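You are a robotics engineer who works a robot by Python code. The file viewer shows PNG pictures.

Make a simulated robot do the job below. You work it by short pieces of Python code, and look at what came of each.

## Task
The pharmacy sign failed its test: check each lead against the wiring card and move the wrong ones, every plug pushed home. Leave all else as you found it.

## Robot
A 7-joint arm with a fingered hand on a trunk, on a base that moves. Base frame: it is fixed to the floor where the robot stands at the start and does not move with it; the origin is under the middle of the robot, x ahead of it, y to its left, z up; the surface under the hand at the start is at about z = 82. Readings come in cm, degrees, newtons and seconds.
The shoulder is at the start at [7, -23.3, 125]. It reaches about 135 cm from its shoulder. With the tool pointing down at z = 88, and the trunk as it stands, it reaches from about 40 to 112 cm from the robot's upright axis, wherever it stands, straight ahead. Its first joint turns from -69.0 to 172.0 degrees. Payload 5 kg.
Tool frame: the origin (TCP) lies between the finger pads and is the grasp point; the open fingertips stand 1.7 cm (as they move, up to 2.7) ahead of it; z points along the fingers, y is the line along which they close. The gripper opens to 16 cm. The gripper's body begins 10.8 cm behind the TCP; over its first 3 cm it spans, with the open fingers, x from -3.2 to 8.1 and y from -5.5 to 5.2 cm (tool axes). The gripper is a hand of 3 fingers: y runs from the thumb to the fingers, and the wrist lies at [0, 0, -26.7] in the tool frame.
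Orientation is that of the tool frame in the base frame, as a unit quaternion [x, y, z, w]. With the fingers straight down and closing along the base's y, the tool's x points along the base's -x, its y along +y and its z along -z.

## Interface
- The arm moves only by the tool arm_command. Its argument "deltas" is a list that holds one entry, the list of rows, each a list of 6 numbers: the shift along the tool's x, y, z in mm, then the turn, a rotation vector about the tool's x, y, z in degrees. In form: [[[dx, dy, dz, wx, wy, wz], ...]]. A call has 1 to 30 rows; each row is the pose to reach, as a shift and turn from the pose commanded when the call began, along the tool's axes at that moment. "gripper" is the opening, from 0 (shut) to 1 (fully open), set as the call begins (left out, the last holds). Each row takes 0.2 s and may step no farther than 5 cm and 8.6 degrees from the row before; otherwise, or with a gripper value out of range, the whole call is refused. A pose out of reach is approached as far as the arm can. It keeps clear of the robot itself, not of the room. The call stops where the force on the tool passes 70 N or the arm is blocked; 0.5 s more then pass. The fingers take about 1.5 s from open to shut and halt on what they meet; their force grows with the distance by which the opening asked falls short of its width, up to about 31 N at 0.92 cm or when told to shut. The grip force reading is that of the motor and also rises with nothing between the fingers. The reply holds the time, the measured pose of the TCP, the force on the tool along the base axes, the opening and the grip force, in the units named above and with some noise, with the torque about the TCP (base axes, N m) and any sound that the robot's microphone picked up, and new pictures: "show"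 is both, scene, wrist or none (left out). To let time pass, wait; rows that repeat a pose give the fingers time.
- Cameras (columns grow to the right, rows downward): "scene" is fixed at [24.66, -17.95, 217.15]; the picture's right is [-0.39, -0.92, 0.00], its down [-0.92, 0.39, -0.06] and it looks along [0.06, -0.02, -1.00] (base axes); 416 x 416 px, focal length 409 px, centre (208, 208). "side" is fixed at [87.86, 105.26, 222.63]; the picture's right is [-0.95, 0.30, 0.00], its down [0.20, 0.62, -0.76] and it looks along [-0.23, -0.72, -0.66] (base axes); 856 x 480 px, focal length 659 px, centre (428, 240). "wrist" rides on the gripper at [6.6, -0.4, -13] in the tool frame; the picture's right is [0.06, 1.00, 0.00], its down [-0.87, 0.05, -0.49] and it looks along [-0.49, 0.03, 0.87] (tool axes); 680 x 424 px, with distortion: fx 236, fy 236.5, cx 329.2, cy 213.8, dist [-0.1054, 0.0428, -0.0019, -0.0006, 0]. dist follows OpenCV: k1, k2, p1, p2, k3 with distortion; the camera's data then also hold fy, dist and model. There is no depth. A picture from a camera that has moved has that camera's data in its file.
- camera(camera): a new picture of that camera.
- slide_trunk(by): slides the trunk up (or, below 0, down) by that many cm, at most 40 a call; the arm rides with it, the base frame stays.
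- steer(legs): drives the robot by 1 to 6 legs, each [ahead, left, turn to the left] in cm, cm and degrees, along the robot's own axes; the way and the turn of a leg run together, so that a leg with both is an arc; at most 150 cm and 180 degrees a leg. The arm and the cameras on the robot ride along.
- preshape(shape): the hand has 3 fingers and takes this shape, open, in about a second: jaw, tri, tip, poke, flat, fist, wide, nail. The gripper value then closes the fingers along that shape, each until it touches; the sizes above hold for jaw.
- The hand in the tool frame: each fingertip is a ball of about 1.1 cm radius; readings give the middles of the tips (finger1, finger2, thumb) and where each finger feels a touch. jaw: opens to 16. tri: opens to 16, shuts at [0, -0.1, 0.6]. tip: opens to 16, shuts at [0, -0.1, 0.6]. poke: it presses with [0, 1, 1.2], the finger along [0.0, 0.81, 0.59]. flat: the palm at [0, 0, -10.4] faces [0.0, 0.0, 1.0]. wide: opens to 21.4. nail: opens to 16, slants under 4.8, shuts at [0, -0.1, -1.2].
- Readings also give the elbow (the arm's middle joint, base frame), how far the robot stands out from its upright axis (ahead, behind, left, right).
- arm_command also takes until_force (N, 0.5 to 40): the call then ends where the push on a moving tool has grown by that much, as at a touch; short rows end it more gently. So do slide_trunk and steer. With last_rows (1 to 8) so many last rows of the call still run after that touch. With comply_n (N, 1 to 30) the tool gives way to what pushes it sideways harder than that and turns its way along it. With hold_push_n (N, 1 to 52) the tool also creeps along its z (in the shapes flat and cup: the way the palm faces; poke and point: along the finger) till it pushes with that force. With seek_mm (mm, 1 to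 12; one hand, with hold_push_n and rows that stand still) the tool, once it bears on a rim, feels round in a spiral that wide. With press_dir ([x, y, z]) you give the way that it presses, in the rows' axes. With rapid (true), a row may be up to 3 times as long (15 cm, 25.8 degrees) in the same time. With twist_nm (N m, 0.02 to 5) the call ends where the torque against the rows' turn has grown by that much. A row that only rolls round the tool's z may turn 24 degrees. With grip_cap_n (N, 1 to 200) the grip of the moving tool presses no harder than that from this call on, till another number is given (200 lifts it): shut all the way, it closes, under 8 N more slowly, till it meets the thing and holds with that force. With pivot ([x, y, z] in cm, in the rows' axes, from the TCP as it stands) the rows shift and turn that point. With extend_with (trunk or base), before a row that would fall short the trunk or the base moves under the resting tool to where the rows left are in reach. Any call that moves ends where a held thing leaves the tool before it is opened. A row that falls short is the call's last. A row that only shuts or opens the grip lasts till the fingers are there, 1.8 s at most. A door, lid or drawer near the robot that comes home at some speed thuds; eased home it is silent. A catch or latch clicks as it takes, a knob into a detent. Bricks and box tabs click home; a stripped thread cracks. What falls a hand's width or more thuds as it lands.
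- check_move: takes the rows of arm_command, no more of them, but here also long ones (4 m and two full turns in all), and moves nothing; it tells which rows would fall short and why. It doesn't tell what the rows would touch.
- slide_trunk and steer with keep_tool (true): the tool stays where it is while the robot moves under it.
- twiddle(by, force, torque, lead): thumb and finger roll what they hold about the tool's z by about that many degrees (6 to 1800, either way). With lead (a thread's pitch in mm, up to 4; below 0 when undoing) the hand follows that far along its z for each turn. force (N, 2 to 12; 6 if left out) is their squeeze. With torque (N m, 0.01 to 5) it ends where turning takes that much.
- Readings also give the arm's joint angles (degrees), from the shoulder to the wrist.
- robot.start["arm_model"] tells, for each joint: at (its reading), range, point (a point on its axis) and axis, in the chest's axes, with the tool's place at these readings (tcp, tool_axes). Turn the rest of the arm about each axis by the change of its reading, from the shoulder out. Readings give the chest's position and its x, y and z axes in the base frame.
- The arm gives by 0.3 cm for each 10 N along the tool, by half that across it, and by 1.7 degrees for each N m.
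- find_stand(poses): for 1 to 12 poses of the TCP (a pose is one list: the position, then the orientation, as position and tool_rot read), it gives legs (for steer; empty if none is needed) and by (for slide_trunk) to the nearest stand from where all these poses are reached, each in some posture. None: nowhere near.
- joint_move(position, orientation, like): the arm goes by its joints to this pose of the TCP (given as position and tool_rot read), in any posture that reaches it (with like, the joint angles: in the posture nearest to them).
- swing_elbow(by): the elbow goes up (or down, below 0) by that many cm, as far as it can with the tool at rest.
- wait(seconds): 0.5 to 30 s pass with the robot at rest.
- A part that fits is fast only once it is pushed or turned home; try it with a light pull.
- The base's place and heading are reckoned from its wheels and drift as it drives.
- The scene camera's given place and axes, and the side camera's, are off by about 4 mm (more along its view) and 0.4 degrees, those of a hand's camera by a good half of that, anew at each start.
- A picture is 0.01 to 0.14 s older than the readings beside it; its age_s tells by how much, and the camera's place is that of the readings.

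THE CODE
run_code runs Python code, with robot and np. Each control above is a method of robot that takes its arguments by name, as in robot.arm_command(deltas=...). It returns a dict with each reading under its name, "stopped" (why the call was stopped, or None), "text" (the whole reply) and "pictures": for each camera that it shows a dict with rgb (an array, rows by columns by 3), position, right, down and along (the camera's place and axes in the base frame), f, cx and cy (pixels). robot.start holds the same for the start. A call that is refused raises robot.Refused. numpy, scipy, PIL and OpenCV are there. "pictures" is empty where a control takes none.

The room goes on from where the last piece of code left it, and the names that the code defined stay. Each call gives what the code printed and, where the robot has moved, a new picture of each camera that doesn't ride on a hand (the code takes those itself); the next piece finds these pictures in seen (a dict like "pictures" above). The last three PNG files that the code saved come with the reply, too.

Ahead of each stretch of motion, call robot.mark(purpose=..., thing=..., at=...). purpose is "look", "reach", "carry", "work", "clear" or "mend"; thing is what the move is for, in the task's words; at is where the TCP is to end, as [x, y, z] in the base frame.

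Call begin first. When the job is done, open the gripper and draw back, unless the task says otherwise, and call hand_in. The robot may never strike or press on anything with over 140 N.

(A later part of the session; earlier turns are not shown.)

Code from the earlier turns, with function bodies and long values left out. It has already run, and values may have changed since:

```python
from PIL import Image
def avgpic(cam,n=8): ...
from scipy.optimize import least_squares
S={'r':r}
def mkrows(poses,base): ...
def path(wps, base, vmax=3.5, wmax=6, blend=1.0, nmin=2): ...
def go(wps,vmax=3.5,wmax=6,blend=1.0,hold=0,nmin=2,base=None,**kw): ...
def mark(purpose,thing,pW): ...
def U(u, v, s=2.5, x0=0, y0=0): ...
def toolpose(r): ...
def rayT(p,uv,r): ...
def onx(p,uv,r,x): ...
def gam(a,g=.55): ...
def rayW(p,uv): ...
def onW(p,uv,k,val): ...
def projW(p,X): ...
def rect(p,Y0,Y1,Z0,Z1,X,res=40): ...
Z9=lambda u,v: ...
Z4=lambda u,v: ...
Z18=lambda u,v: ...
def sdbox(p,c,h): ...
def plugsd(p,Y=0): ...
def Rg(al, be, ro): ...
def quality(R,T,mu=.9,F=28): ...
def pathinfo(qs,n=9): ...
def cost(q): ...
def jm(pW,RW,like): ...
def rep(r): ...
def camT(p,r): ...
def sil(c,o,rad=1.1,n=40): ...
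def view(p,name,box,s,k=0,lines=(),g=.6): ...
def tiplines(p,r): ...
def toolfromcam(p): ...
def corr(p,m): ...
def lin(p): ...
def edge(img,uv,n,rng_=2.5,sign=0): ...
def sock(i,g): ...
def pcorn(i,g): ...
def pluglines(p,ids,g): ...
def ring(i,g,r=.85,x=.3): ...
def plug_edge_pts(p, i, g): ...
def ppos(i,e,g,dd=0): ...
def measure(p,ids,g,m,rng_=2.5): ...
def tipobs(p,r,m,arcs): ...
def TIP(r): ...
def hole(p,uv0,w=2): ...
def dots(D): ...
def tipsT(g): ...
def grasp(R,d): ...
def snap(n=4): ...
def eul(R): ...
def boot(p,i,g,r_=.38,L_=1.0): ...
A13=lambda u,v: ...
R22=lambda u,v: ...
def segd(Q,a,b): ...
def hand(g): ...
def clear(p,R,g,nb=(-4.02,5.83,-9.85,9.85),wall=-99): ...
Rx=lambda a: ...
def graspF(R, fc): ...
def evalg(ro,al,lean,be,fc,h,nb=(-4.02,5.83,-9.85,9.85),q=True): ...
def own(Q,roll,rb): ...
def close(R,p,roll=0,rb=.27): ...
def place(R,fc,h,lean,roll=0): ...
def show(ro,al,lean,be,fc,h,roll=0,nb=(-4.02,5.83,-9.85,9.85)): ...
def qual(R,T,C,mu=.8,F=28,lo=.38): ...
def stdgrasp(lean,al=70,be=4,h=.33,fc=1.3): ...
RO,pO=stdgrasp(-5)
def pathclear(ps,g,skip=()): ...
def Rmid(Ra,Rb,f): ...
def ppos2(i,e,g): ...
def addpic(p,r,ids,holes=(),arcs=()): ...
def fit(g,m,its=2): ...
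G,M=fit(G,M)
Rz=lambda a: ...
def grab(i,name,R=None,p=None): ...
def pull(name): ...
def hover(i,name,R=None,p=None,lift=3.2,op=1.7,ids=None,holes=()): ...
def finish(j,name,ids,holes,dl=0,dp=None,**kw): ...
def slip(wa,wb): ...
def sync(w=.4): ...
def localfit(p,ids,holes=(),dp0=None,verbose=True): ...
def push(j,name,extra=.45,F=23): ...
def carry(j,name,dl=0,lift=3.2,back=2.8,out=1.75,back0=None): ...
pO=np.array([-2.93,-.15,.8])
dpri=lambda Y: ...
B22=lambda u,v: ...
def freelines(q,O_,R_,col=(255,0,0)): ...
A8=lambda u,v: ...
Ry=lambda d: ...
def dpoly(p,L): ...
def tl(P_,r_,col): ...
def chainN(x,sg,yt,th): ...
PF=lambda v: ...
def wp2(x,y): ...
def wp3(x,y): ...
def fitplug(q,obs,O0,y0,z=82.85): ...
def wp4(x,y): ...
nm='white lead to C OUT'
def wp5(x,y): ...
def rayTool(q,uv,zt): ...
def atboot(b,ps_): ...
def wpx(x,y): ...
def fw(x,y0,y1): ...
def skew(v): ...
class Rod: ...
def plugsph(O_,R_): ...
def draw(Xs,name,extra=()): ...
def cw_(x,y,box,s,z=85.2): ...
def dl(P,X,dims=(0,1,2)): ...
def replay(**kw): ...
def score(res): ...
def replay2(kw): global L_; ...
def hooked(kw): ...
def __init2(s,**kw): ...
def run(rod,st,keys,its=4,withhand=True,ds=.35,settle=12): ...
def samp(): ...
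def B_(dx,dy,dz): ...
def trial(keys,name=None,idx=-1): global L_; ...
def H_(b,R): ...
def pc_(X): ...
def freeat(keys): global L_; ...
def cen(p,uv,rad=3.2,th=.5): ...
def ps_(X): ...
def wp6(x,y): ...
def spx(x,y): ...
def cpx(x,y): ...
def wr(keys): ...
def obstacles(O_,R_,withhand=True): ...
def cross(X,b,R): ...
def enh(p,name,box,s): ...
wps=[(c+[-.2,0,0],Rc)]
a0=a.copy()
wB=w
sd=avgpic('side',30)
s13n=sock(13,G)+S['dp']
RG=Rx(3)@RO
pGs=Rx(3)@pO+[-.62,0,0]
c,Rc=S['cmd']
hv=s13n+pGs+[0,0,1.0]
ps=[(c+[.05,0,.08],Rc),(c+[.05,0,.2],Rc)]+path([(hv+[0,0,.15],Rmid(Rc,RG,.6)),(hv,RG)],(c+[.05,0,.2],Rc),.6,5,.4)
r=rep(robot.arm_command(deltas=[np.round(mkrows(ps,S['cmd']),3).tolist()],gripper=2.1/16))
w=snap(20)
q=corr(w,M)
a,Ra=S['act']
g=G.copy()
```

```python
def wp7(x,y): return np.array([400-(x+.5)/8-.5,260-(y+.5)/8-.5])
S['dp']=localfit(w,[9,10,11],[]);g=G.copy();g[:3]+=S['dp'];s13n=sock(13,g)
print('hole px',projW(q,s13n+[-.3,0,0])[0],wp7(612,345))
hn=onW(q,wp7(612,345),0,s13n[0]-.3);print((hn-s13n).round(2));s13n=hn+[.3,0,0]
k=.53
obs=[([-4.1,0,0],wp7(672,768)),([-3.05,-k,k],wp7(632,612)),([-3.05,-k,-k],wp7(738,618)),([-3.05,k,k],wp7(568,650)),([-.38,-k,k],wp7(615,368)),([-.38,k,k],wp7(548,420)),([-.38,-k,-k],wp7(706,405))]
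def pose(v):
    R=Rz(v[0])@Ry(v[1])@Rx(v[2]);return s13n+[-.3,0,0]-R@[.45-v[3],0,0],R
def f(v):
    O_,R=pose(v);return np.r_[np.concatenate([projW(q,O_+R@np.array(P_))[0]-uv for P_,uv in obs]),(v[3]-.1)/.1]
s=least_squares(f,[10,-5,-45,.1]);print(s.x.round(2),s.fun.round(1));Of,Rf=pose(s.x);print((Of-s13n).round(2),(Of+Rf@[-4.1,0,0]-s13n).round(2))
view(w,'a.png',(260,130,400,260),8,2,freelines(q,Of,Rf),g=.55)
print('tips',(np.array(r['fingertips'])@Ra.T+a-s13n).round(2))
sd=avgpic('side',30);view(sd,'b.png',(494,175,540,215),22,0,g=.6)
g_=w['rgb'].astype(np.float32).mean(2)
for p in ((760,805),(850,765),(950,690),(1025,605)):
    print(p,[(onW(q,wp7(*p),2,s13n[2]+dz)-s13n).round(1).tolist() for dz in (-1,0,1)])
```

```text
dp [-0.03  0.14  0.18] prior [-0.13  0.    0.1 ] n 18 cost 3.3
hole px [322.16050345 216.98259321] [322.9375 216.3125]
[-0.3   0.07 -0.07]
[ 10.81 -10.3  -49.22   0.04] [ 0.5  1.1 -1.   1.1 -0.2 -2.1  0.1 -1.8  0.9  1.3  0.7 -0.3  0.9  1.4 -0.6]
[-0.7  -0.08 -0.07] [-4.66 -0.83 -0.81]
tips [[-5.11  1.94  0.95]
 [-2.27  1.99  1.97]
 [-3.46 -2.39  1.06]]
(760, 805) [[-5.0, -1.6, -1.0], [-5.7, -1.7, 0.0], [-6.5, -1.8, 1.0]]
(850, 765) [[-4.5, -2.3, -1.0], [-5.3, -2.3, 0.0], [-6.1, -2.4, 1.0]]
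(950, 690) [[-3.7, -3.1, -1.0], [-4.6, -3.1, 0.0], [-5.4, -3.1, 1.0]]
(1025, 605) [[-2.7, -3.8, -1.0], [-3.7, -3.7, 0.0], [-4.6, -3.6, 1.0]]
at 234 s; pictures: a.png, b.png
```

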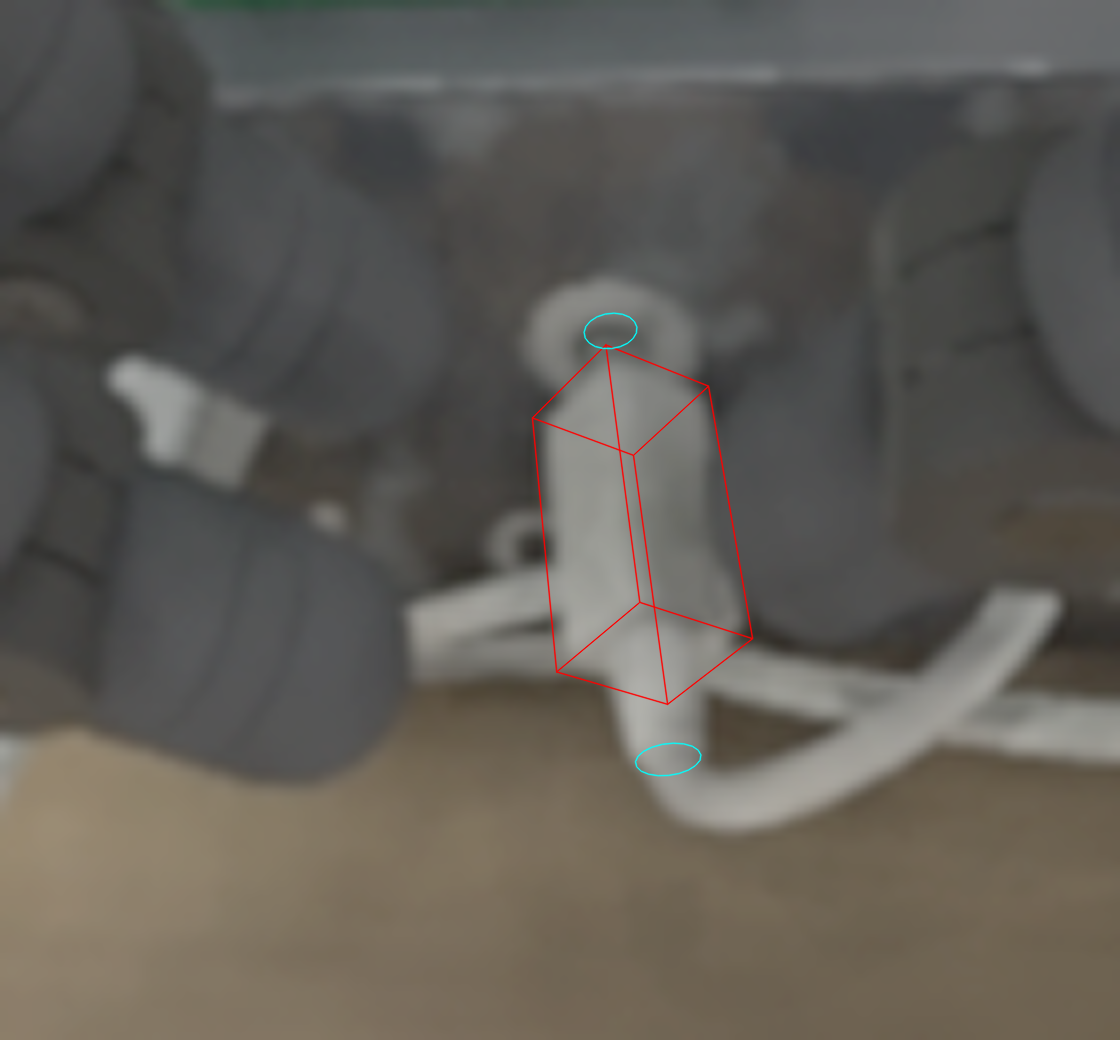

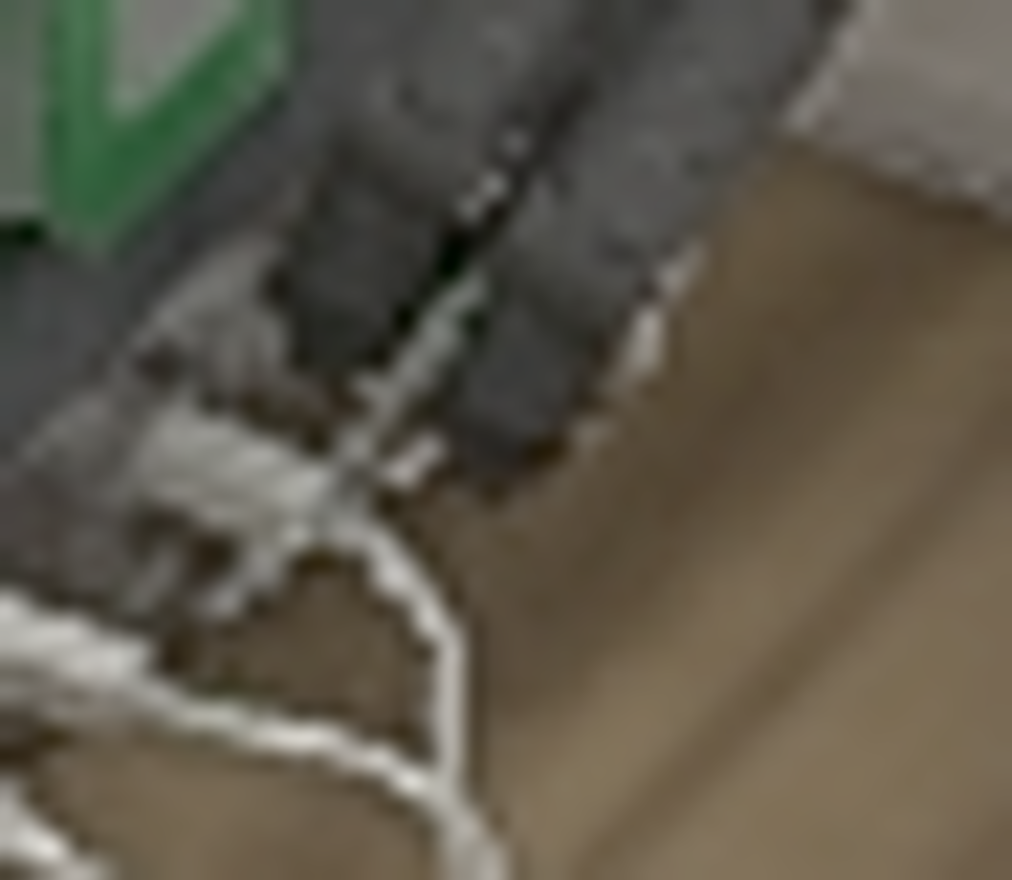

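```python
Ra_=Rz(s.x[0])@Ry(-9)   # plug axis frame without its roll
Of=s13n+[-.3,0,0]-Ra_@[.45,0,0]
def tips(op): return np.array([[1.5,op/2+1.06,.62],[-1.5,op/2+1.06,.62],[0,-op/2-1.22,.5]])
d13=sock(13,G)-s13n
for ro,ln,yz,dz in ((3,4,-4,-.12),(5,4,-4,-.12),(5,6,-4,-.2),(5,2,-4,-.15)):
    Rrel=Rz(yz)@Ry(ln)@Rx(ro)@RO;prel=np.array([-2.85,-.05,.8+dz])
    Rh=Ra_@Rrel;ph=Of+Ra_@prel
    print(ro,ln,yz,'tips in plug frame',(tips(1.8)@Rrel.T+prel).round(2).tolist())
    print('    grasp',pathclear([(ph+d13,Rh)],1.8,skip=(13,)).round(2),'seated',pathclear([(sock(13,G)+prel,Rrel)],.9,skip=(13,)).round(2),'move',(ph-a).round(2))
```

```text
3 4 -4 tips in plug frame [[-4.09, 2.05, -0.05], [-1.22, 1.9, 0.8], [-2.73, -2.08, -0.1]]
    grasp [[ 2.54  1.49 -0.47 -0.21  3.27]] seated [[3.1  0.3  0.53 0.36 5.99]] move [ 0.19 -0.46 -1.69]
5 4 -4 tips in plug frame [[-4.09, 2.07, 0.02], [-1.21, 1.89, 0.87], [-2.73, -2.05, -0.17]]
    grasp [[ 2.47  1.5  -0.58 -0.34  2.41]] seated [[3.05 0.3  0.49 0.42 5.13]] move [ 0.19 -0.46 -1.69]
5 6 -4 tips in plug frame [[-4.11, 2.08, -0.01], [-1.21, 1.89, 0.73], [-2.76, -2.05, -0.26]]
    grasp [[ 2.38  1.47 -0.64 -0.39  2.51]] seated [[2.96 0.3  0.42 0.4  5.07]] move [ 0.21 -0.46 -1.77]
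5 2 -4 tips in plug frame [[-4.06, 2.07, -0.06], [-1.22, 1.89, 0.89], [-2.7, -2.05, -0.19]]
    grasp [[ 2.46  1.51 -0.59 -0.38  2.32]] seated [[3.02 0.31 0.47 0.37 5.19]] move [ 0.2  -0.46 -1.72]
at 234 s; pictures: none, as the robot has not moved
```

```python
def cl2(p,R,op):
    Pn,rad=hand(op);Qw=Pn@R.T+p-s13n
    return np.array([(plugsd(Qw,y)-rad).min() for y in (4.02,-5.83)]+[(segd(Qw,np.array([-3,y,0]),np.array([-4.6,y,0]))-.35-rad).min() for y in (4.02,-5.83)])
def mk(v): return Rz(v[0])@Ry(v[1])@Rx(v[2])@RO,np.array(v[3:6])
def cost(v,op=1.7,pr=False):
    Rrel,prel=mk(v);Rh=Ra_@Rrel;ph=Of+Ra_@prel;T=tips(op)@Rrel.T+prel;Tc=tips(.9)@Rrel.T+prel
    c1=cl2(ph,Rh,op);c2=cl2(s13n+prel,Rrel,.9)
    if pr: print(v.round(2),'tips',T.round(2).tolist(),'open',c1.round(2),'seated',c2.round(2),'move',(ph-a).round(2))
    h=lambda x:np.maximum(x,0)
    return np.r_[h(.15-c1)*3,h(.1-c2)*3,(T[2,2]-0)*1.5,h(T[1,2]-.75)*1.5,(T[0,2]-0)*1,(Tc[1,0]+1.4)*3,(T[2,0]+2.6),(T[2,1]+1.98)*4,v[:3]*.01]
o=least_squares(cost,[-4,2,-2,-2.85,-.05,.8]);cost(o.x,pr=True)
for z in (.15,.3):
    f2=lambda v:np.r_[cost(v)[:8],cost(v)[8]-z*1.5,cost(v)[9:]]
    o2=least_squares(f2,o.x);cost(o2.x,pr=True)
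```

```text
[ 3.61  7.65 -2.24 -2.8   0.04  0.85] tips [[-4.37, 1.82, 0.03], [-1.46, 2.15, 0.68], [-2.44, -1.97, 0.24]] open [0.1  0.07 0.57 0.56] seated [0.21 1.06 0.49 1.57] move [ 0.2  -0.36 -1.51]
[ 2.51  6.53 -2.92 -2.83  0.05  0.89] tips [[-4.35, 1.85, 0.02], [-1.45, 2.13, 0.73], [-2.49, -1.97, 0.31]] open [0.12 0.1  0.59 0.59] seated [0.24 1.14 0.44 1.64] move [ 0.16 -0.36 -1.48]
[ 1.31  5.46 -3.55 -2.87  0.06  0.92] tips [[-4.33, 1.88, 0.01], [-1.44, 2.11, 0.76], [-2.56, -1.97, 0.38]] open [0.14 0.13 0.6  0.62] seated [0.27 1.21 0.38 1.71] move [ 0.12 -0.36 -1.45]
at 234 s; pictures: none, as the robot has not moved
```

```python
Rrel,prel=mk(o.x);Rh=Ra_@Rrel;ph=Of+Ra_@prel
c,Rc=S['cmd'];off=(c-a)*.5
wps=[(ph+off+[0,-.08,1.0],Rh),(ph+off,Rh)]
mark('mend',nm,ph)
r=go(wps,.45,4,.4,gripper=1.75/16,until_force=4)
w=snap(20);sync();q=corr(w,M);a,Ra=S['act'];print((a-ph).round(2))
view(w,'a.png',(260,130,400,260),8,2,freelines(q,Of,Ra_@Rx(-49))+[(projW(q,ring(13,g)),(0,255,0))],g=.55)
view(w,'b.png',(260,130,400,260),8,2,g=.55)
```

```text
t 236.5 stop None p [ -1.83 -63.98  86.79] al/be/ro [  68.6   22.9 -174.9] F [0.5 0.3 0.5] M [-0.03  0.02  0.02] open 1.71 grip 0.0 elb [-52. -59. 138.] q [73, 42, -98, 63, -49, 8, -25] tips [[1.57, 1.93, 0.66], [-1.47, 1.91, 0.5], [-0.06, -2.13, 0.51]]
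   act-cmd [-0.21 -0.09  0.09] [-0.4  0.1 -0.2]
[-0.18 -0.13  0.06]
at 237 s; pictures: scene, side, a.png, b.png
```

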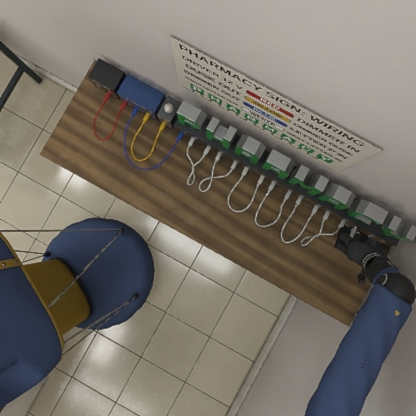

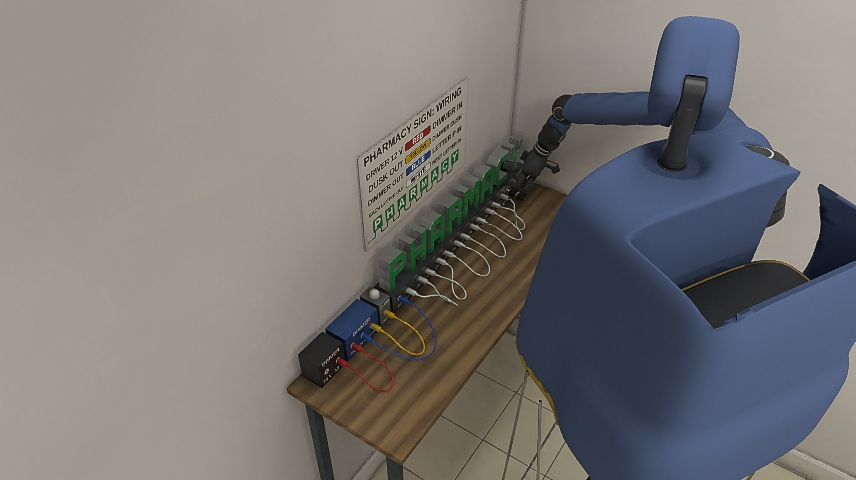

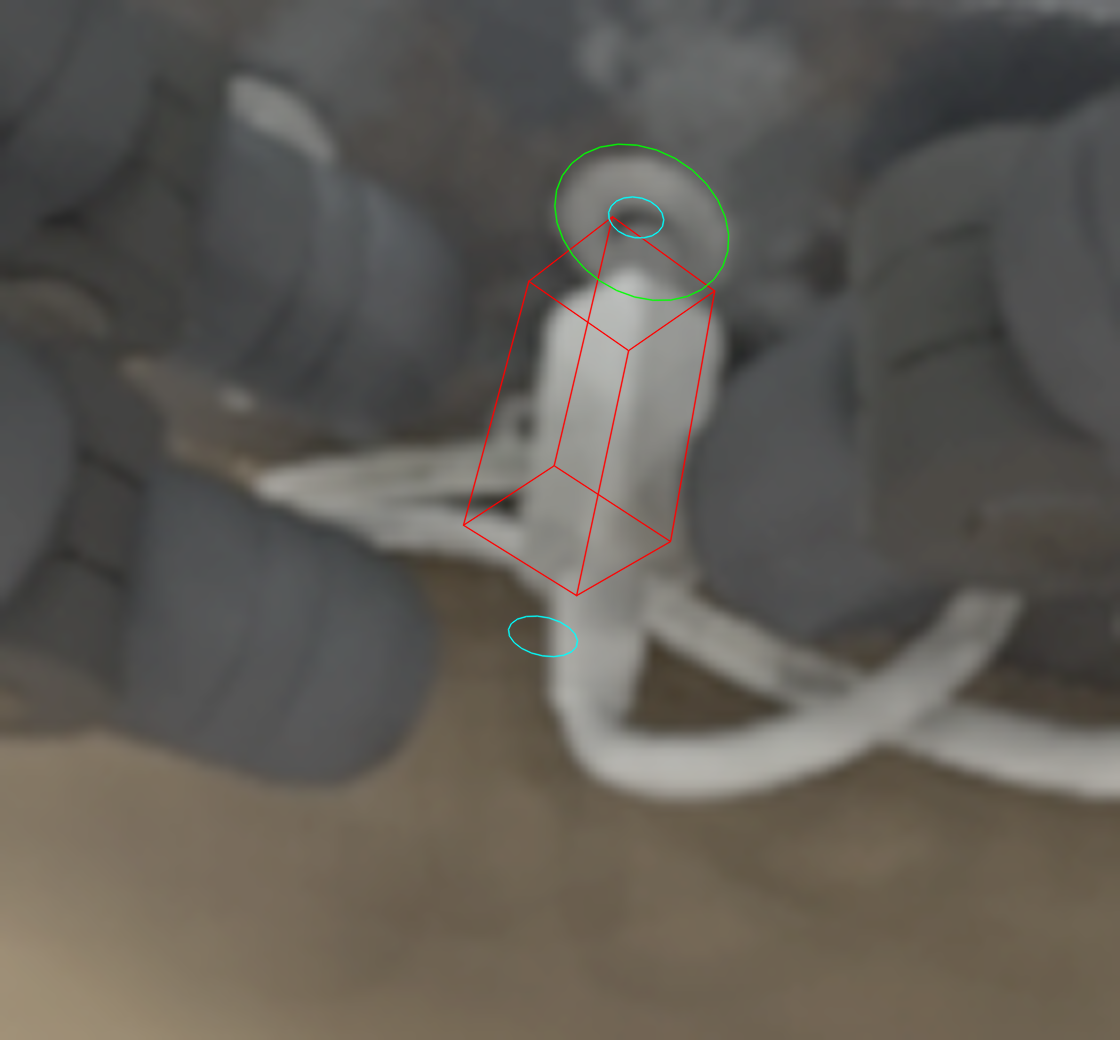

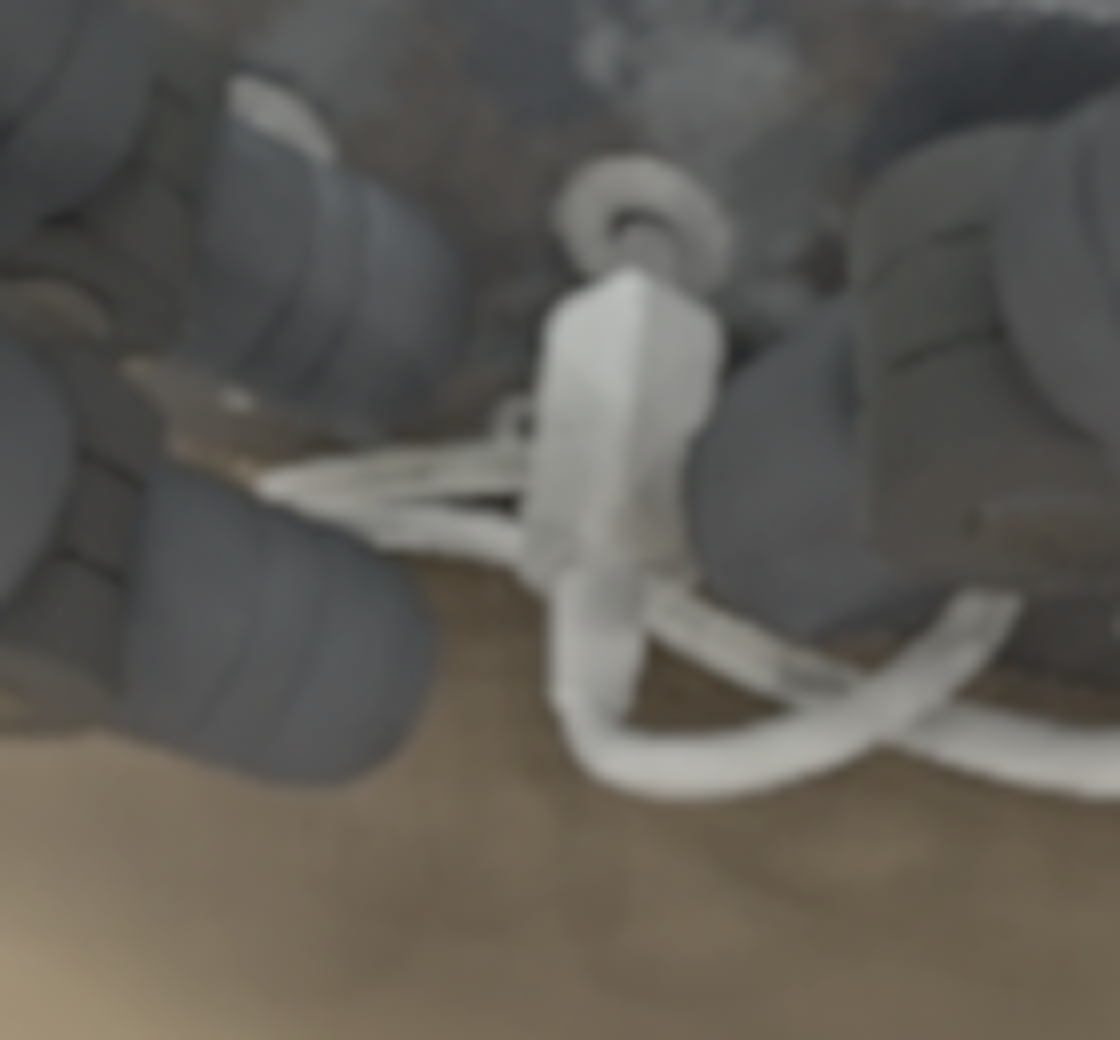

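```python
w=snap(30);q=corr(w,M);a,Ra=S['act']
dpn=localfit(w,[9,10,11],[]);s0=sock(13,G)+dpn
hn=onW(q,wp7(642,228),0,s0[0]-.3);print((hn-s0).round(2));s13n=hn+[.3,0,0]
k=.53
obs=[([-4.1,0,0],wp7(592,700)),([-3.05,-k,k],wp7(612,555)),([-3.05,-k,-k],wp7(695,580)),([-3.05,k,k],wp7(520,565)),([-.38,-k,k],wp7(632,272)),([-.38,k,k],wp7(548,325)),([-.38,-k,-k],wp7(722,325))]
for d0,sg in ((.05,.03),(-.15,.03),(0,1)):
    def f(v):
        O_,R=pose(v);return np.r_[np.concatenate([projW(q,O_+R@np.array(P_))[0]-uv for P_,uv in obs]),(v[3]-d0)/sg]
    s=least_squares(f,[10,-5,-45,.1]);Of,Rf=pose(s.x);print(s.x.round(2),round(s.cost,1),s.fun.round(1));print('   ',(Of-s13n).round(2),(Of+Rf@[-4.1,0,0]-s13n).round(2))
    Rn_=Rz(s.x[0])@Ry(s.x[1]);print('    tips',((np.array(r['fingertips'])@Ra.T+a-Of)@Rn_).round(2).tolist())
view(w,'a.png',(260,130,400,260),8,2,freelines(q,Of,Rf),g=.55)
Image.fromarray(enh(w,'',(295,165,350,245),13)).save('c.png')
sd=avgpic('side',30);view(sd,'b.png',(494,175,540,215),22,0,g=.6)
```

```text
dp [-0.11  0.04  0.12] prior [-0.13  0.    0.1 ] n 13 cost 10.8
[-0.3   0.05  0.07]
[ 14.67 -23.37 -44.09   0.02] 11.3 [-0.5 -0.7  0.7  0.6 -0.3 -1.4  0.2 -1.4 -0.3  1.2 -0.5  3.2  0.5  1.8 -1.1]
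    [-0.68 -0.1  -0.17] [-4.33 -1.05 -1.8 ]
    tips [[-4.28, 2.16, 1.15], [-1.24, 2.28, 1.19], [-2.47, -1.82, 1.02]]
[ 15.09 -17.5  -44.29  -0.16] 7.1 [-0.5 -0.6  0.7  1.7 -0.6 -1.5  0.5 -1.6 -0.2  0.8 -0.2  1.8  0.5  0.5 -0.2]
    [-0.86 -0.15 -0.18] [-4.63 -1.17 -1.41]
    tips [[-4.19, 2.2, 0.65], [-1.17, 2.29, 1.01], [-2.4, -1.8, 0.72]]
[ 15.18 -16.16 -44.32  -0.2 ] 6.9 [-0.5 -0.6  0.6  2.  -0.7 -1.5  0.6 -1.7 -0.2  0.7 -0.2  1.5  0.5  0.1 -0.2]
    [-0.91 -0.16 -0.18] [-4.71 -1.2  -1.32]
    tips [[-4.15, 2.21, 0.54], [-1.14, 2.3, 0.97], [-2.37, -1.79, 0.65]]
at 237 s; pictures: a.png, c.png, b.png
```

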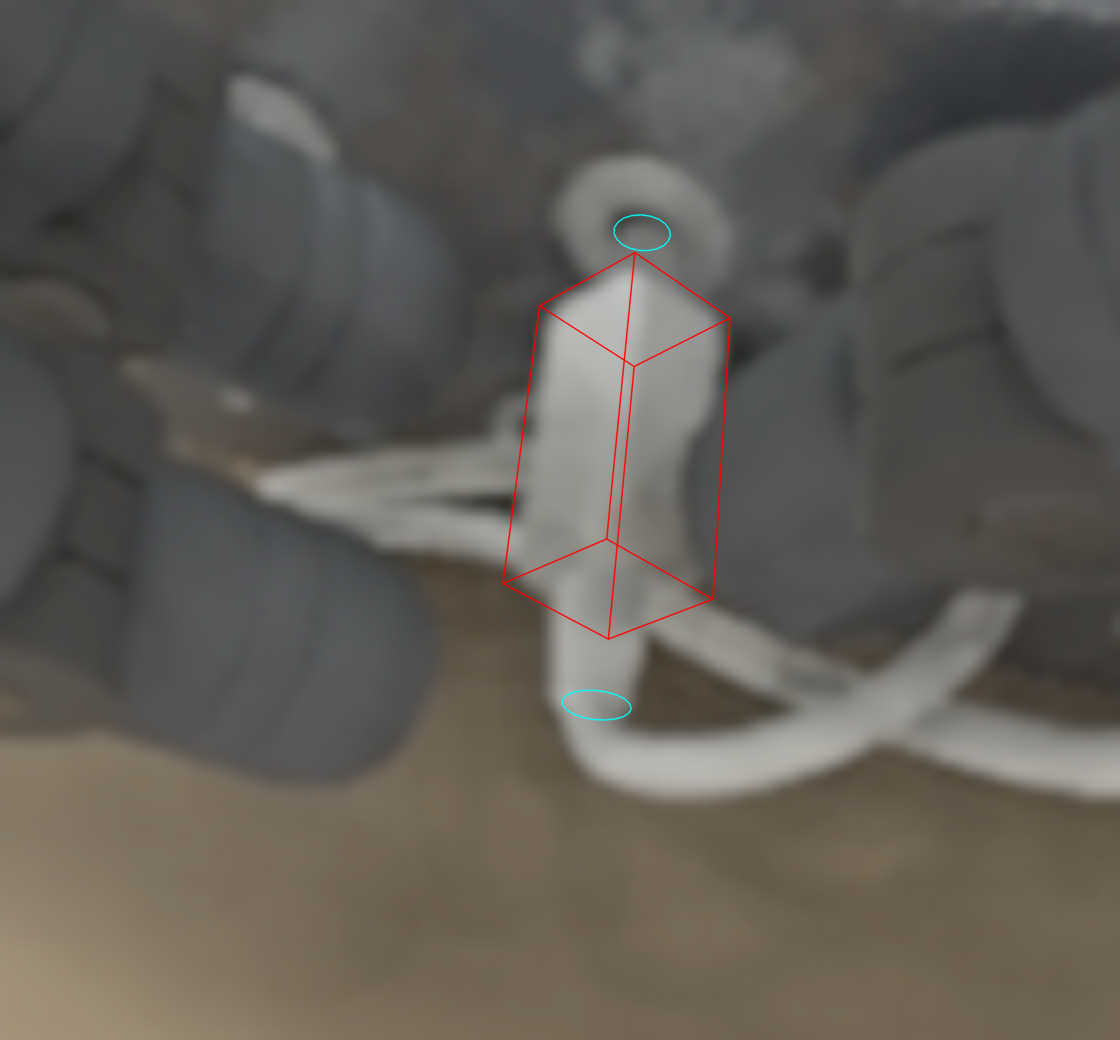

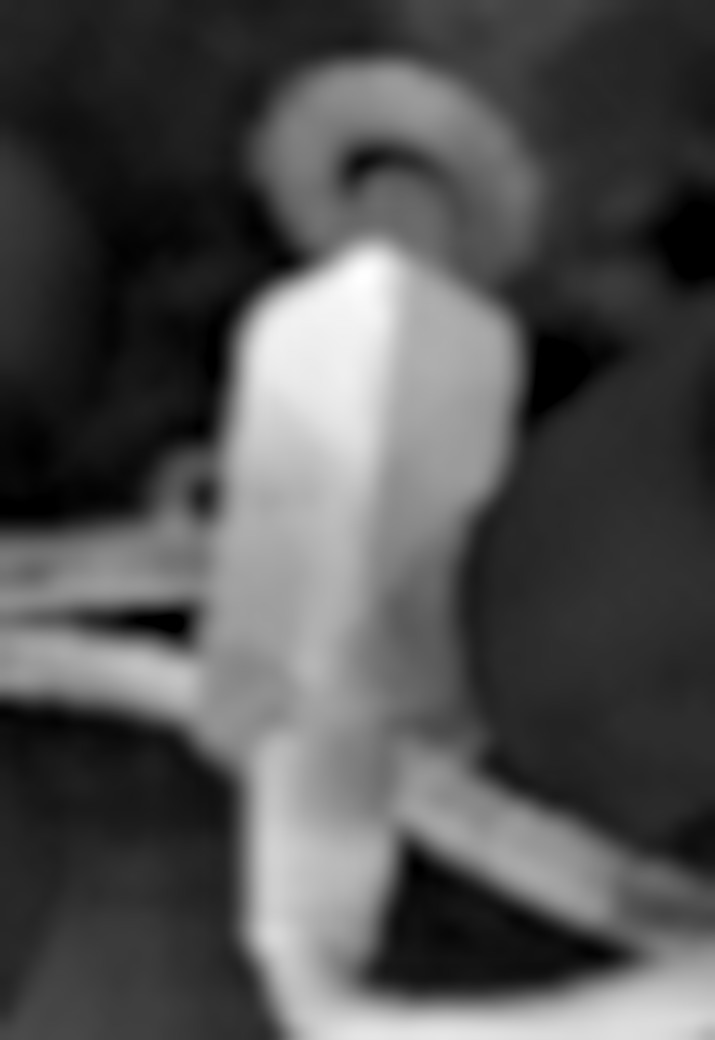

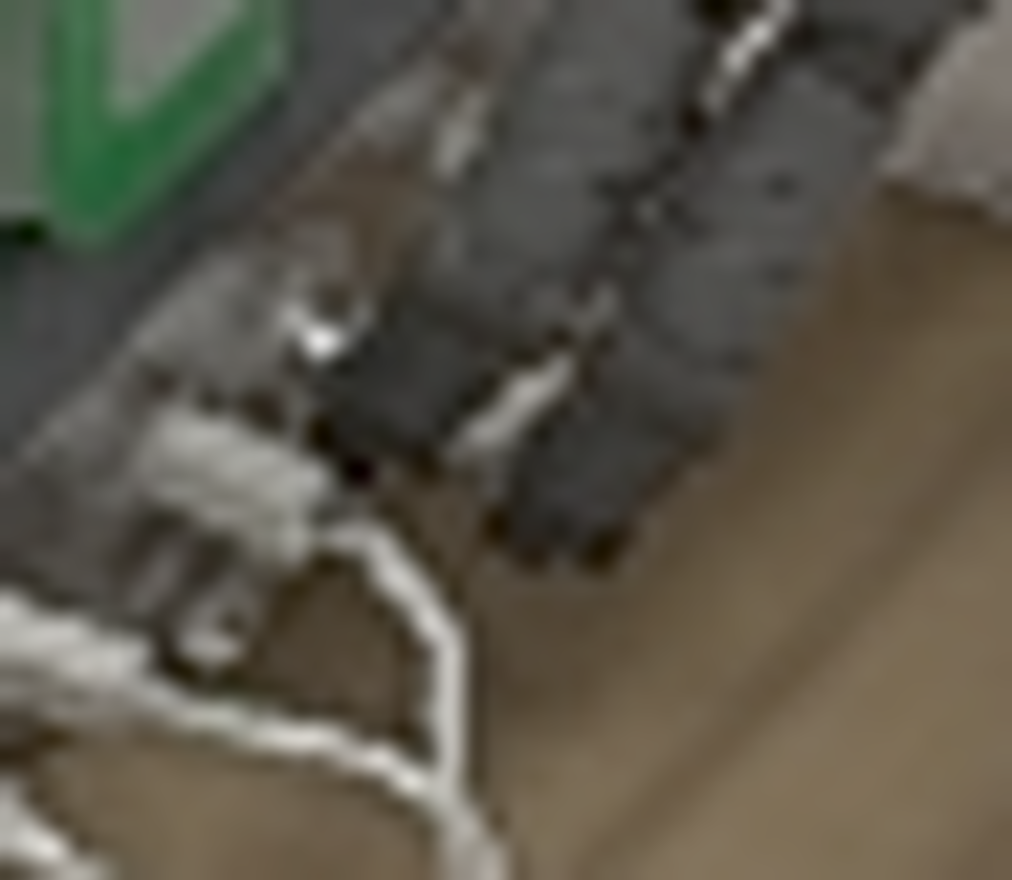

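```python
v0=[15,-19,-44,-.1];Of,Rf=pose(v0);Rn_=Rz(15)@Ry(-19)
print('now',cl2(a,Ra,1.72).round(2),((tips(1.72)@Ra.T+a-Of)@Rn_).round(2).tolist())
th=a+Ra@tips(1.72)[2]
def mk2(v,op):
    R=Rn_@Rz(v[0])@Ry(v[1])@Rx(v[2])@Rn_.T@Ra;return th+Rn_@np.array([v[3],0,0])-R@tips(op)[2],R
for v in ([0,0,0,0],[0,0,-5,0],[0,0,-8,0],[0,-6,-6,0],[0,-6,-10,0],[6,-4,-9,0],[8,0,-8,0],[8,-6,-10,-.2],[0,-5,-9,-.3]):
    p,R=mk2(v,1.3);prel=Rn_.T@(p-Of);Rrel=Rn_.T@R
    print(v,'cl',cl2(p,R,1.3).round(2),'shut',cl2(p+R@[0,0,0],R,.7).round(2)[:2],'tips',((tips(1.3)@R.T+p-Of)@Rn_).round(2).tolist()[:2],'seated',cl2(s13n+prel+[0,.25,0],Rrel,.7).round(2)[:2],pathclear([(sock(13,G)+prel,Rrel)],.7,skip=(13,))[0,1].round(2))
```

```text
now [0.1  0.05 0.53 0.54] [[-4.16, 2.18, 0.82], [-1.16, 2.31, 0.94], [-2.49, -1.75, 0.81]]
[0, 0, 0, 0] cl [0.35 0.04 0.81 0.52] shut [0.53 0.19] tips [[-4.14, 1.76, 0.8], [-1.15, 1.89, 0.92]] seated [0.31 1.8 ] 0.2
[0, 0, -5, 0] cl [-0.03  0.21  0.39  0.7 ] shut [0.15 0.41] tips [[-4.14, 1.75, 0.49], [-1.15, 1.88, 0.6]] seated [0.   1.98] 0.2
[0, 0, -8, 0] cl [-0.25  0.32  0.09  0.81] shut [-0.09  0.53] tips [[-4.14, 1.73, 0.31], [-1.15, 1.87, 0.41]] seated [-0.18  2.09] 0.2
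[0, -6, -6, 0] cl [0.02 0.18 0.36 0.66] shut [0.2  0.38] tips [[-4.09, 1.74, 0.26], [-1.13, 1.88, 0.68]] seated [0.04 2.01] 0.19
[0, -6, -10, 0] cl [-0.28  0.33 -0.01  0.8 ] shut [-0.12  0.54] tips [[-4.07, 1.71, 0.02], [-1.1, 1.85, 0.43]] seated [-0.21  2.16] 0.16
[6, -4, -9, 0] cl [ 0.06  0.35 -0.07  0.84] shut [0.19 0.55] tips [[-4.45, 1.53, 0.14], [-1.5, 1.98, 0.44]] seated [-0.25  2.12] 0.54
[8, 0, -8, 0] cl [ 0.16  0.4  -0.07  0.9 ] shut [0.27 0.59] tips [[-4.61, 1.46, 0.31], [-1.66, 2.02, 0.41]] seated [-0.27  2.1 ] 0.55
[8, -6, -10, -0.2] cl [ 0.38  0.31 -0.16  0.78] shut [0.47 0.51] tips [[-4.73, 1.45, 0.02], [-1.81, 2.01, 0.43]] seated [-0.29  2.14] 0.84
[0, -5, -9, -0.3] cl [-0.05  0.25  0.03  0.66] shut [0.09 0.47] tips [[-4.39, 1.72, 0.11], [-1.41, 1.86, 0.47]] seated [-0.15  2.12] 0.47
at 237 s; pictures: none, as the robot has not moved
```

```python
import inspect
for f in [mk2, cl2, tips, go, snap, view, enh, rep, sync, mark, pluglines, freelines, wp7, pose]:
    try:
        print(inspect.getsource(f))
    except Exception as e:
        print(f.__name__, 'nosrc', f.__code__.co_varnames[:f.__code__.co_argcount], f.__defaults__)
print(S['act'], S['cmd'])
print(Of, s13n)
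w=robot.camera(camera='wrist')
print(type(w), w.keys())
```

```text
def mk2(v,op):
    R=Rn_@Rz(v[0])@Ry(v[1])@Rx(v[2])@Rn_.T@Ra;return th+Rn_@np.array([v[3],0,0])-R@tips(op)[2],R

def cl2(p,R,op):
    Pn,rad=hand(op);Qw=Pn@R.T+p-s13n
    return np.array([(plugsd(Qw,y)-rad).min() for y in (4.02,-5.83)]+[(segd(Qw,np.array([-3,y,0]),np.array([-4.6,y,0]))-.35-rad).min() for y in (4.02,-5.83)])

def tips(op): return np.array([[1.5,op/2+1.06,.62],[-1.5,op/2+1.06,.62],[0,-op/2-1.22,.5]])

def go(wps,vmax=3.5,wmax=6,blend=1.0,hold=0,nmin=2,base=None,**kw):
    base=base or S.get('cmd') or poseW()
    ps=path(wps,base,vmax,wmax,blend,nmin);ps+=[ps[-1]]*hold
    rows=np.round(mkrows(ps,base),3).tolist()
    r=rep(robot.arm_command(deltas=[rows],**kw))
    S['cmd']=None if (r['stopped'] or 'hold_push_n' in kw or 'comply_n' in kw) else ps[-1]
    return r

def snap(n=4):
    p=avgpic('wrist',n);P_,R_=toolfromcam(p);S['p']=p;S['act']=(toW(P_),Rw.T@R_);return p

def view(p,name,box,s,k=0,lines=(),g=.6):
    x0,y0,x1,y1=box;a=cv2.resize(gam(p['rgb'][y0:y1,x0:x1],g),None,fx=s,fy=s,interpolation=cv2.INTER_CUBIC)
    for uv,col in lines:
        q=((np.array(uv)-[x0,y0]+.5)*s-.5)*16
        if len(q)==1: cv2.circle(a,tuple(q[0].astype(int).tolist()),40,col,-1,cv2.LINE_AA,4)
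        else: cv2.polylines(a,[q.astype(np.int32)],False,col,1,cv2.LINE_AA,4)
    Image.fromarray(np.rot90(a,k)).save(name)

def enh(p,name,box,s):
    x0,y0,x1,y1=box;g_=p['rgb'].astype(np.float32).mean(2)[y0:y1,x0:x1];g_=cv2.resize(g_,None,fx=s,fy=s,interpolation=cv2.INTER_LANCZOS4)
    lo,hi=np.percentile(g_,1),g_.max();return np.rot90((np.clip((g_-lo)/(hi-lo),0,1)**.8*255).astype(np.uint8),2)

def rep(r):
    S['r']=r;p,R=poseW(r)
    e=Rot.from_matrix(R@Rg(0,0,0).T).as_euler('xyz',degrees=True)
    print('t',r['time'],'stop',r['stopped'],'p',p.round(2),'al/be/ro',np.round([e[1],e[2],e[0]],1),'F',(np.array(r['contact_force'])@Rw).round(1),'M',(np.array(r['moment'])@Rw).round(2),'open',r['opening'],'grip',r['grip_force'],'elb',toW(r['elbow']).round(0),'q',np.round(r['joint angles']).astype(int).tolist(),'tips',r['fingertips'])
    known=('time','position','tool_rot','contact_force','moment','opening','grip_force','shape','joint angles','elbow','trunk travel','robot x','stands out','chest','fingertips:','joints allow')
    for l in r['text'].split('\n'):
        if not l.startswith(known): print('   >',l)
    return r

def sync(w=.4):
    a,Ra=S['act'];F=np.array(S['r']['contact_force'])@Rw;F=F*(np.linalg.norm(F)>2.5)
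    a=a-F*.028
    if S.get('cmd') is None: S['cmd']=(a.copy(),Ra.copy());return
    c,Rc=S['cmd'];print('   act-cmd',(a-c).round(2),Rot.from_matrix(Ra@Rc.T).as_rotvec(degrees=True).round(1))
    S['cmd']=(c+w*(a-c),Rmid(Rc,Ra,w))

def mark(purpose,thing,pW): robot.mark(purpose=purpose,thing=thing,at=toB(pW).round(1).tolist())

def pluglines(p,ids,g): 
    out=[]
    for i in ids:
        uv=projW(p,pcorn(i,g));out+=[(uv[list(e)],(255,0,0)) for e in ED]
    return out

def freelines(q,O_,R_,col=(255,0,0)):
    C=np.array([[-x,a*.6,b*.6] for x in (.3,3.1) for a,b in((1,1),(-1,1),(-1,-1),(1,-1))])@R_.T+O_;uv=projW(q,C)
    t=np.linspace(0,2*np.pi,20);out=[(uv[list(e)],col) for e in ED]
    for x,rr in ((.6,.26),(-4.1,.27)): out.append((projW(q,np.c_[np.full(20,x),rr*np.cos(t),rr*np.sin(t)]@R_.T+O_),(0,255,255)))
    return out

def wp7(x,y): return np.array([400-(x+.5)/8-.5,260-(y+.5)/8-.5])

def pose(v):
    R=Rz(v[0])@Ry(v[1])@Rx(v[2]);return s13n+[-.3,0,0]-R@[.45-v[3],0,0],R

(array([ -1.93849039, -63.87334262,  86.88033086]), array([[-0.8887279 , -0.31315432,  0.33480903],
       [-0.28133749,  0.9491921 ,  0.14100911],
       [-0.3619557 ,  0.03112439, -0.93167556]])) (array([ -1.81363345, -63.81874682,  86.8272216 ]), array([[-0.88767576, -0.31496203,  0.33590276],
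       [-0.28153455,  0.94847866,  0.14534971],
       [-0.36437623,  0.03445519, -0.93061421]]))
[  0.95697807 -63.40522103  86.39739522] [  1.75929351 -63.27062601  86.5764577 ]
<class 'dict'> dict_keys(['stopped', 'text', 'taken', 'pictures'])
at 237 s; pictures: none, as the robot has not moved
```

```python
w=snap(6)
a,Ra=S['act']
Rpl=Rn_@Rx(-44)
view(w,'a.png',(230,100,430,290),5,2,freelines(w,Of,Rpl),g=.6)
view(w,'b.png',(230,100,430,290),5,2,[],g=.6)
Image.fromarray(np.rot90(gam(w['rgb'],.6),2)).save('c.png')
print(a,Ra, S['r']['text'])
```

```text
[ -1.93849039 -63.87334262  86.88033086] [[-0.8887279  -0.31315432  0.33480903]
 [-0.28133749  0.9491921   0.14100911]
 [-0.3619557   0.03112439 -0.93167556]] time: 236.5
position: [4.87, -59.77, 86.79]
tool_rot: [0.286, 0.94, -0.038, 0.182]
contact_force: [0.6, -0.2, 0.5]
moment: [0.0, 0.04, 0.02]
opening: 1.71
grip_force: 0.0
shape: jaw
fingertips: [[1.57, 1.93, 0.66], [-1.47, 1.91, 0.5], [-0.06, -2.13, 0.51]]
joint angles: [73.0, 41.5, -97.7, 62.8, -48.7, 7.7, -24.7]
elbow: [-22.61, -17.15, 138.06]
joints allow a turn about the tool's z of: [230.0, -170.0]
trunk travel left (down, up): [-90.3, 3.7]
robot x, y, heading: [26.47, 41.03, -80.7]
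stands out: [101.6, 28.0, 28.0, 66.8]
chest position: [26.12, 40.22, 151.34]
chest axes: [[0.1582, -0.9874, -0.0052], [0.9874, 0.1582, 0.0047], [-0.0039, -0.0059, 1.0]]
at 237 s; pictures: a.png, b.png, c.png
```

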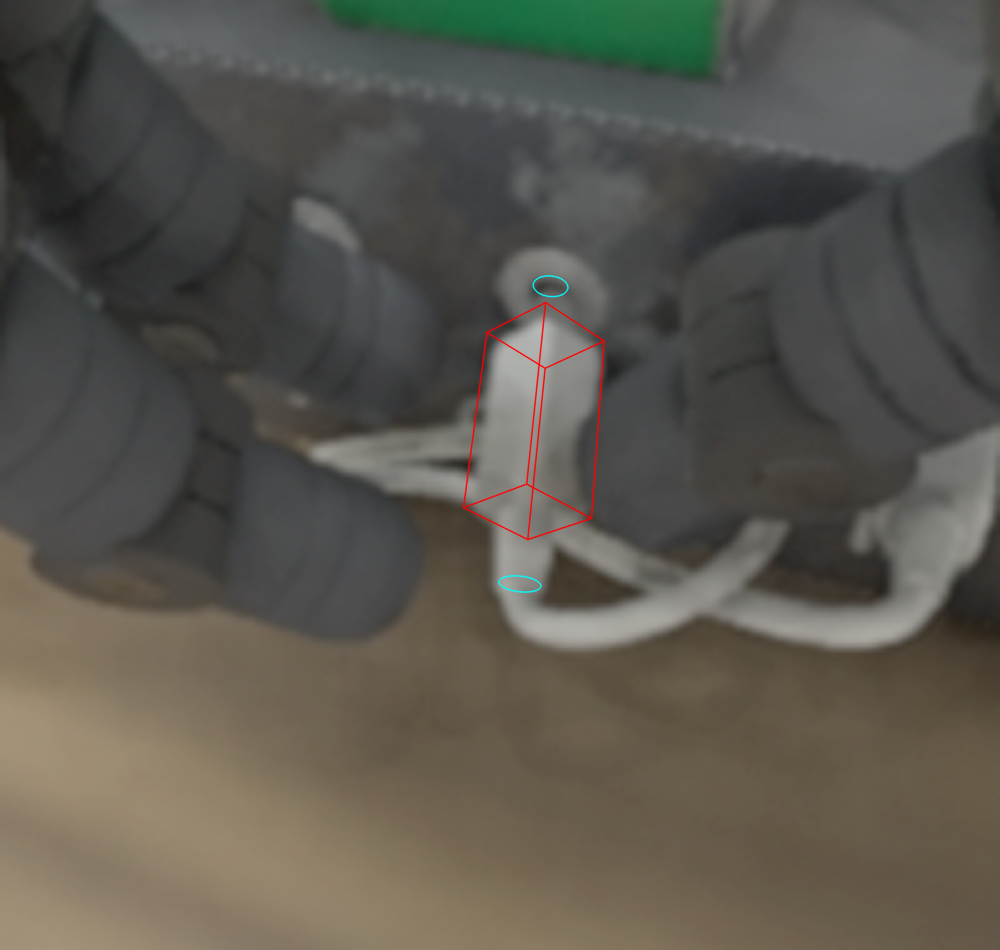

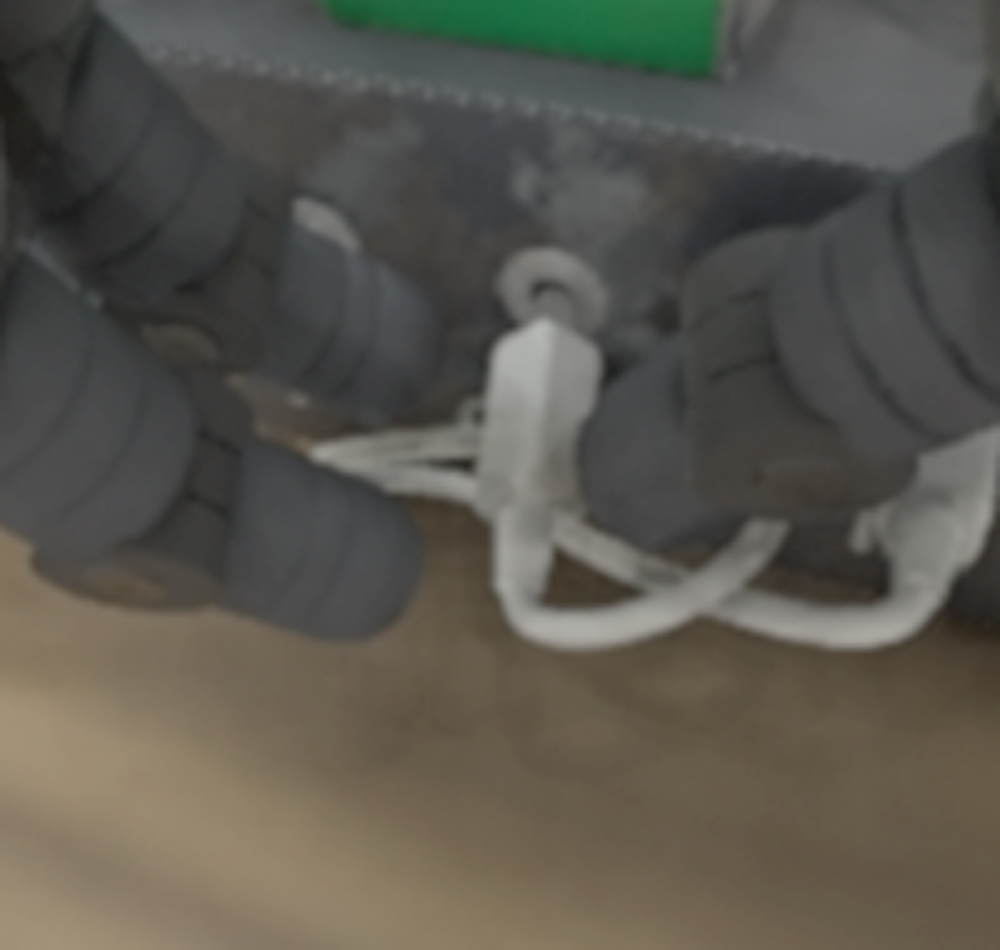

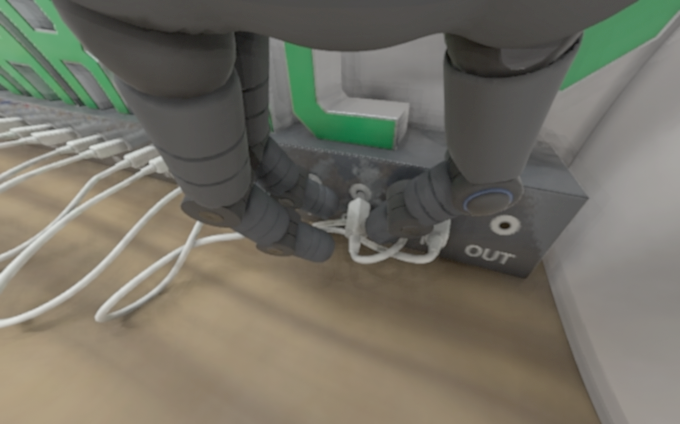

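```python
print('std grasp tips', (tips(1.1)@RO.T+pO).round(2).tolist())
print('th',th, 'thumb now', (a+Ra@tips(1.72)[2]))
piv=s13n+[-.3,0,0]
for v in ([0,-6,-6,0],[0,-5,-9,-.3],[0,-5.5,-8,-.15],[0,-3,-10,-.2],[-3,-5,-9,-.2],[3,-5,-9,-.2]):
    p,R=mk2(v,1.3)
    T=((tips(1.3)@R.T+p)-Of)@Rn_
    # seated
    Q=Rx(4)@Rn_.T
    ps=s13n+Q@(p-Of);Rs=Q@R
    print(v,'tips',T.round(2).tolist(),'cl',cl2(p,R,1.3).round(2),'seated',cl2(ps,Rs,1.1).round(2),'pc',pathclear([(ps,Rs)],1.1,skip=(13,)).round(2), 'z',Rs[:,2].round(2))
```

```text
std grasp tips [[-4.24, 1.46, -0.16], [-1.42, 1.57, 0.88], [-2.64, -1.86, 0.18]]
th [ -1.1197249  -65.77715764  86.34975435] thumb now [ -1.1197249  -65.77715764  86.34975435]
[0, -6, -6, 0] tips [[-4.09, 1.74, 0.26], [-1.13, 1.88, 0.68], [-2.49, -1.75, 0.81]] cl [0.02 0.18 0.36 0.66] seated [0.28 1.41 0.53 1.92] pc [[3.98 0.31 0.35 0.59 7.67]] z [ 0.14  0.01 -0.99]
[0, -5, -9, -0.3] tips [[-4.39, 1.72, 0.11], [-1.41, 1.86, 0.47], [-2.79, -1.75, 0.81]] cl [-0.05  0.25  0.03  0.66] seated [0.07 1.53 0.35 2.03] pc [[3.83 0.59 0.14 0.49 7.95]] z [ 0.12 -0.04 -0.99]
[0, -5.5, -8, -0.15] tips [[-4.24, 1.73, 0.16], [-1.26, 1.87, 0.54], [-2.64, -1.75, 0.81]] cl [-0.07  0.22  0.15  0.68] seated [0.14 1.49 0.41 1.99] pc [[3.88 0.45 0.22 0.5  7.86]] z [ 0.13 -0.02 -0.99]
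[0, -3, -10, -0.2] tips [[-4.31, 1.71, 0.11], [-1.32, 1.85, 0.36], [-2.69, -1.75, 0.81]] cl [-0.23  0.31 -0.08  0.77] seated [-0.03  1.57  0.33  2.07] pc [[3.83 0.5  0.03 0.44 8.05]] z [ 0.09 -0.06 -0.99]
[-3, -5, -9, -0.2] tips [[-4.1, 1.8, 0.11], [-1.12, 1.78, 0.47], [-2.69, -1.75, 0.81]] cl [-0.22  0.26  0.12  0.68] seated [0.12 1.54 0.3  2.04] pc [[3.84 0.31 0.18 0.36 7.98]] z [ 0.12 -0.04 -0.99]
[3, -5, -9, -0.2] tips [[-4.47, 1.63, 0.11], [-1.5, 1.93, 0.47], [-2.69, -1.75, 0.81]] cl [ 0.04  0.26 -0.02  0.72] seated [0.03 1.52 0.41 2.03] pc [[3.82 0.68 0.11 0.6  7.93]] z [ 0.13 -0.03 -0.99]
at 237 s; pictures: none, as the robot has not moved
```

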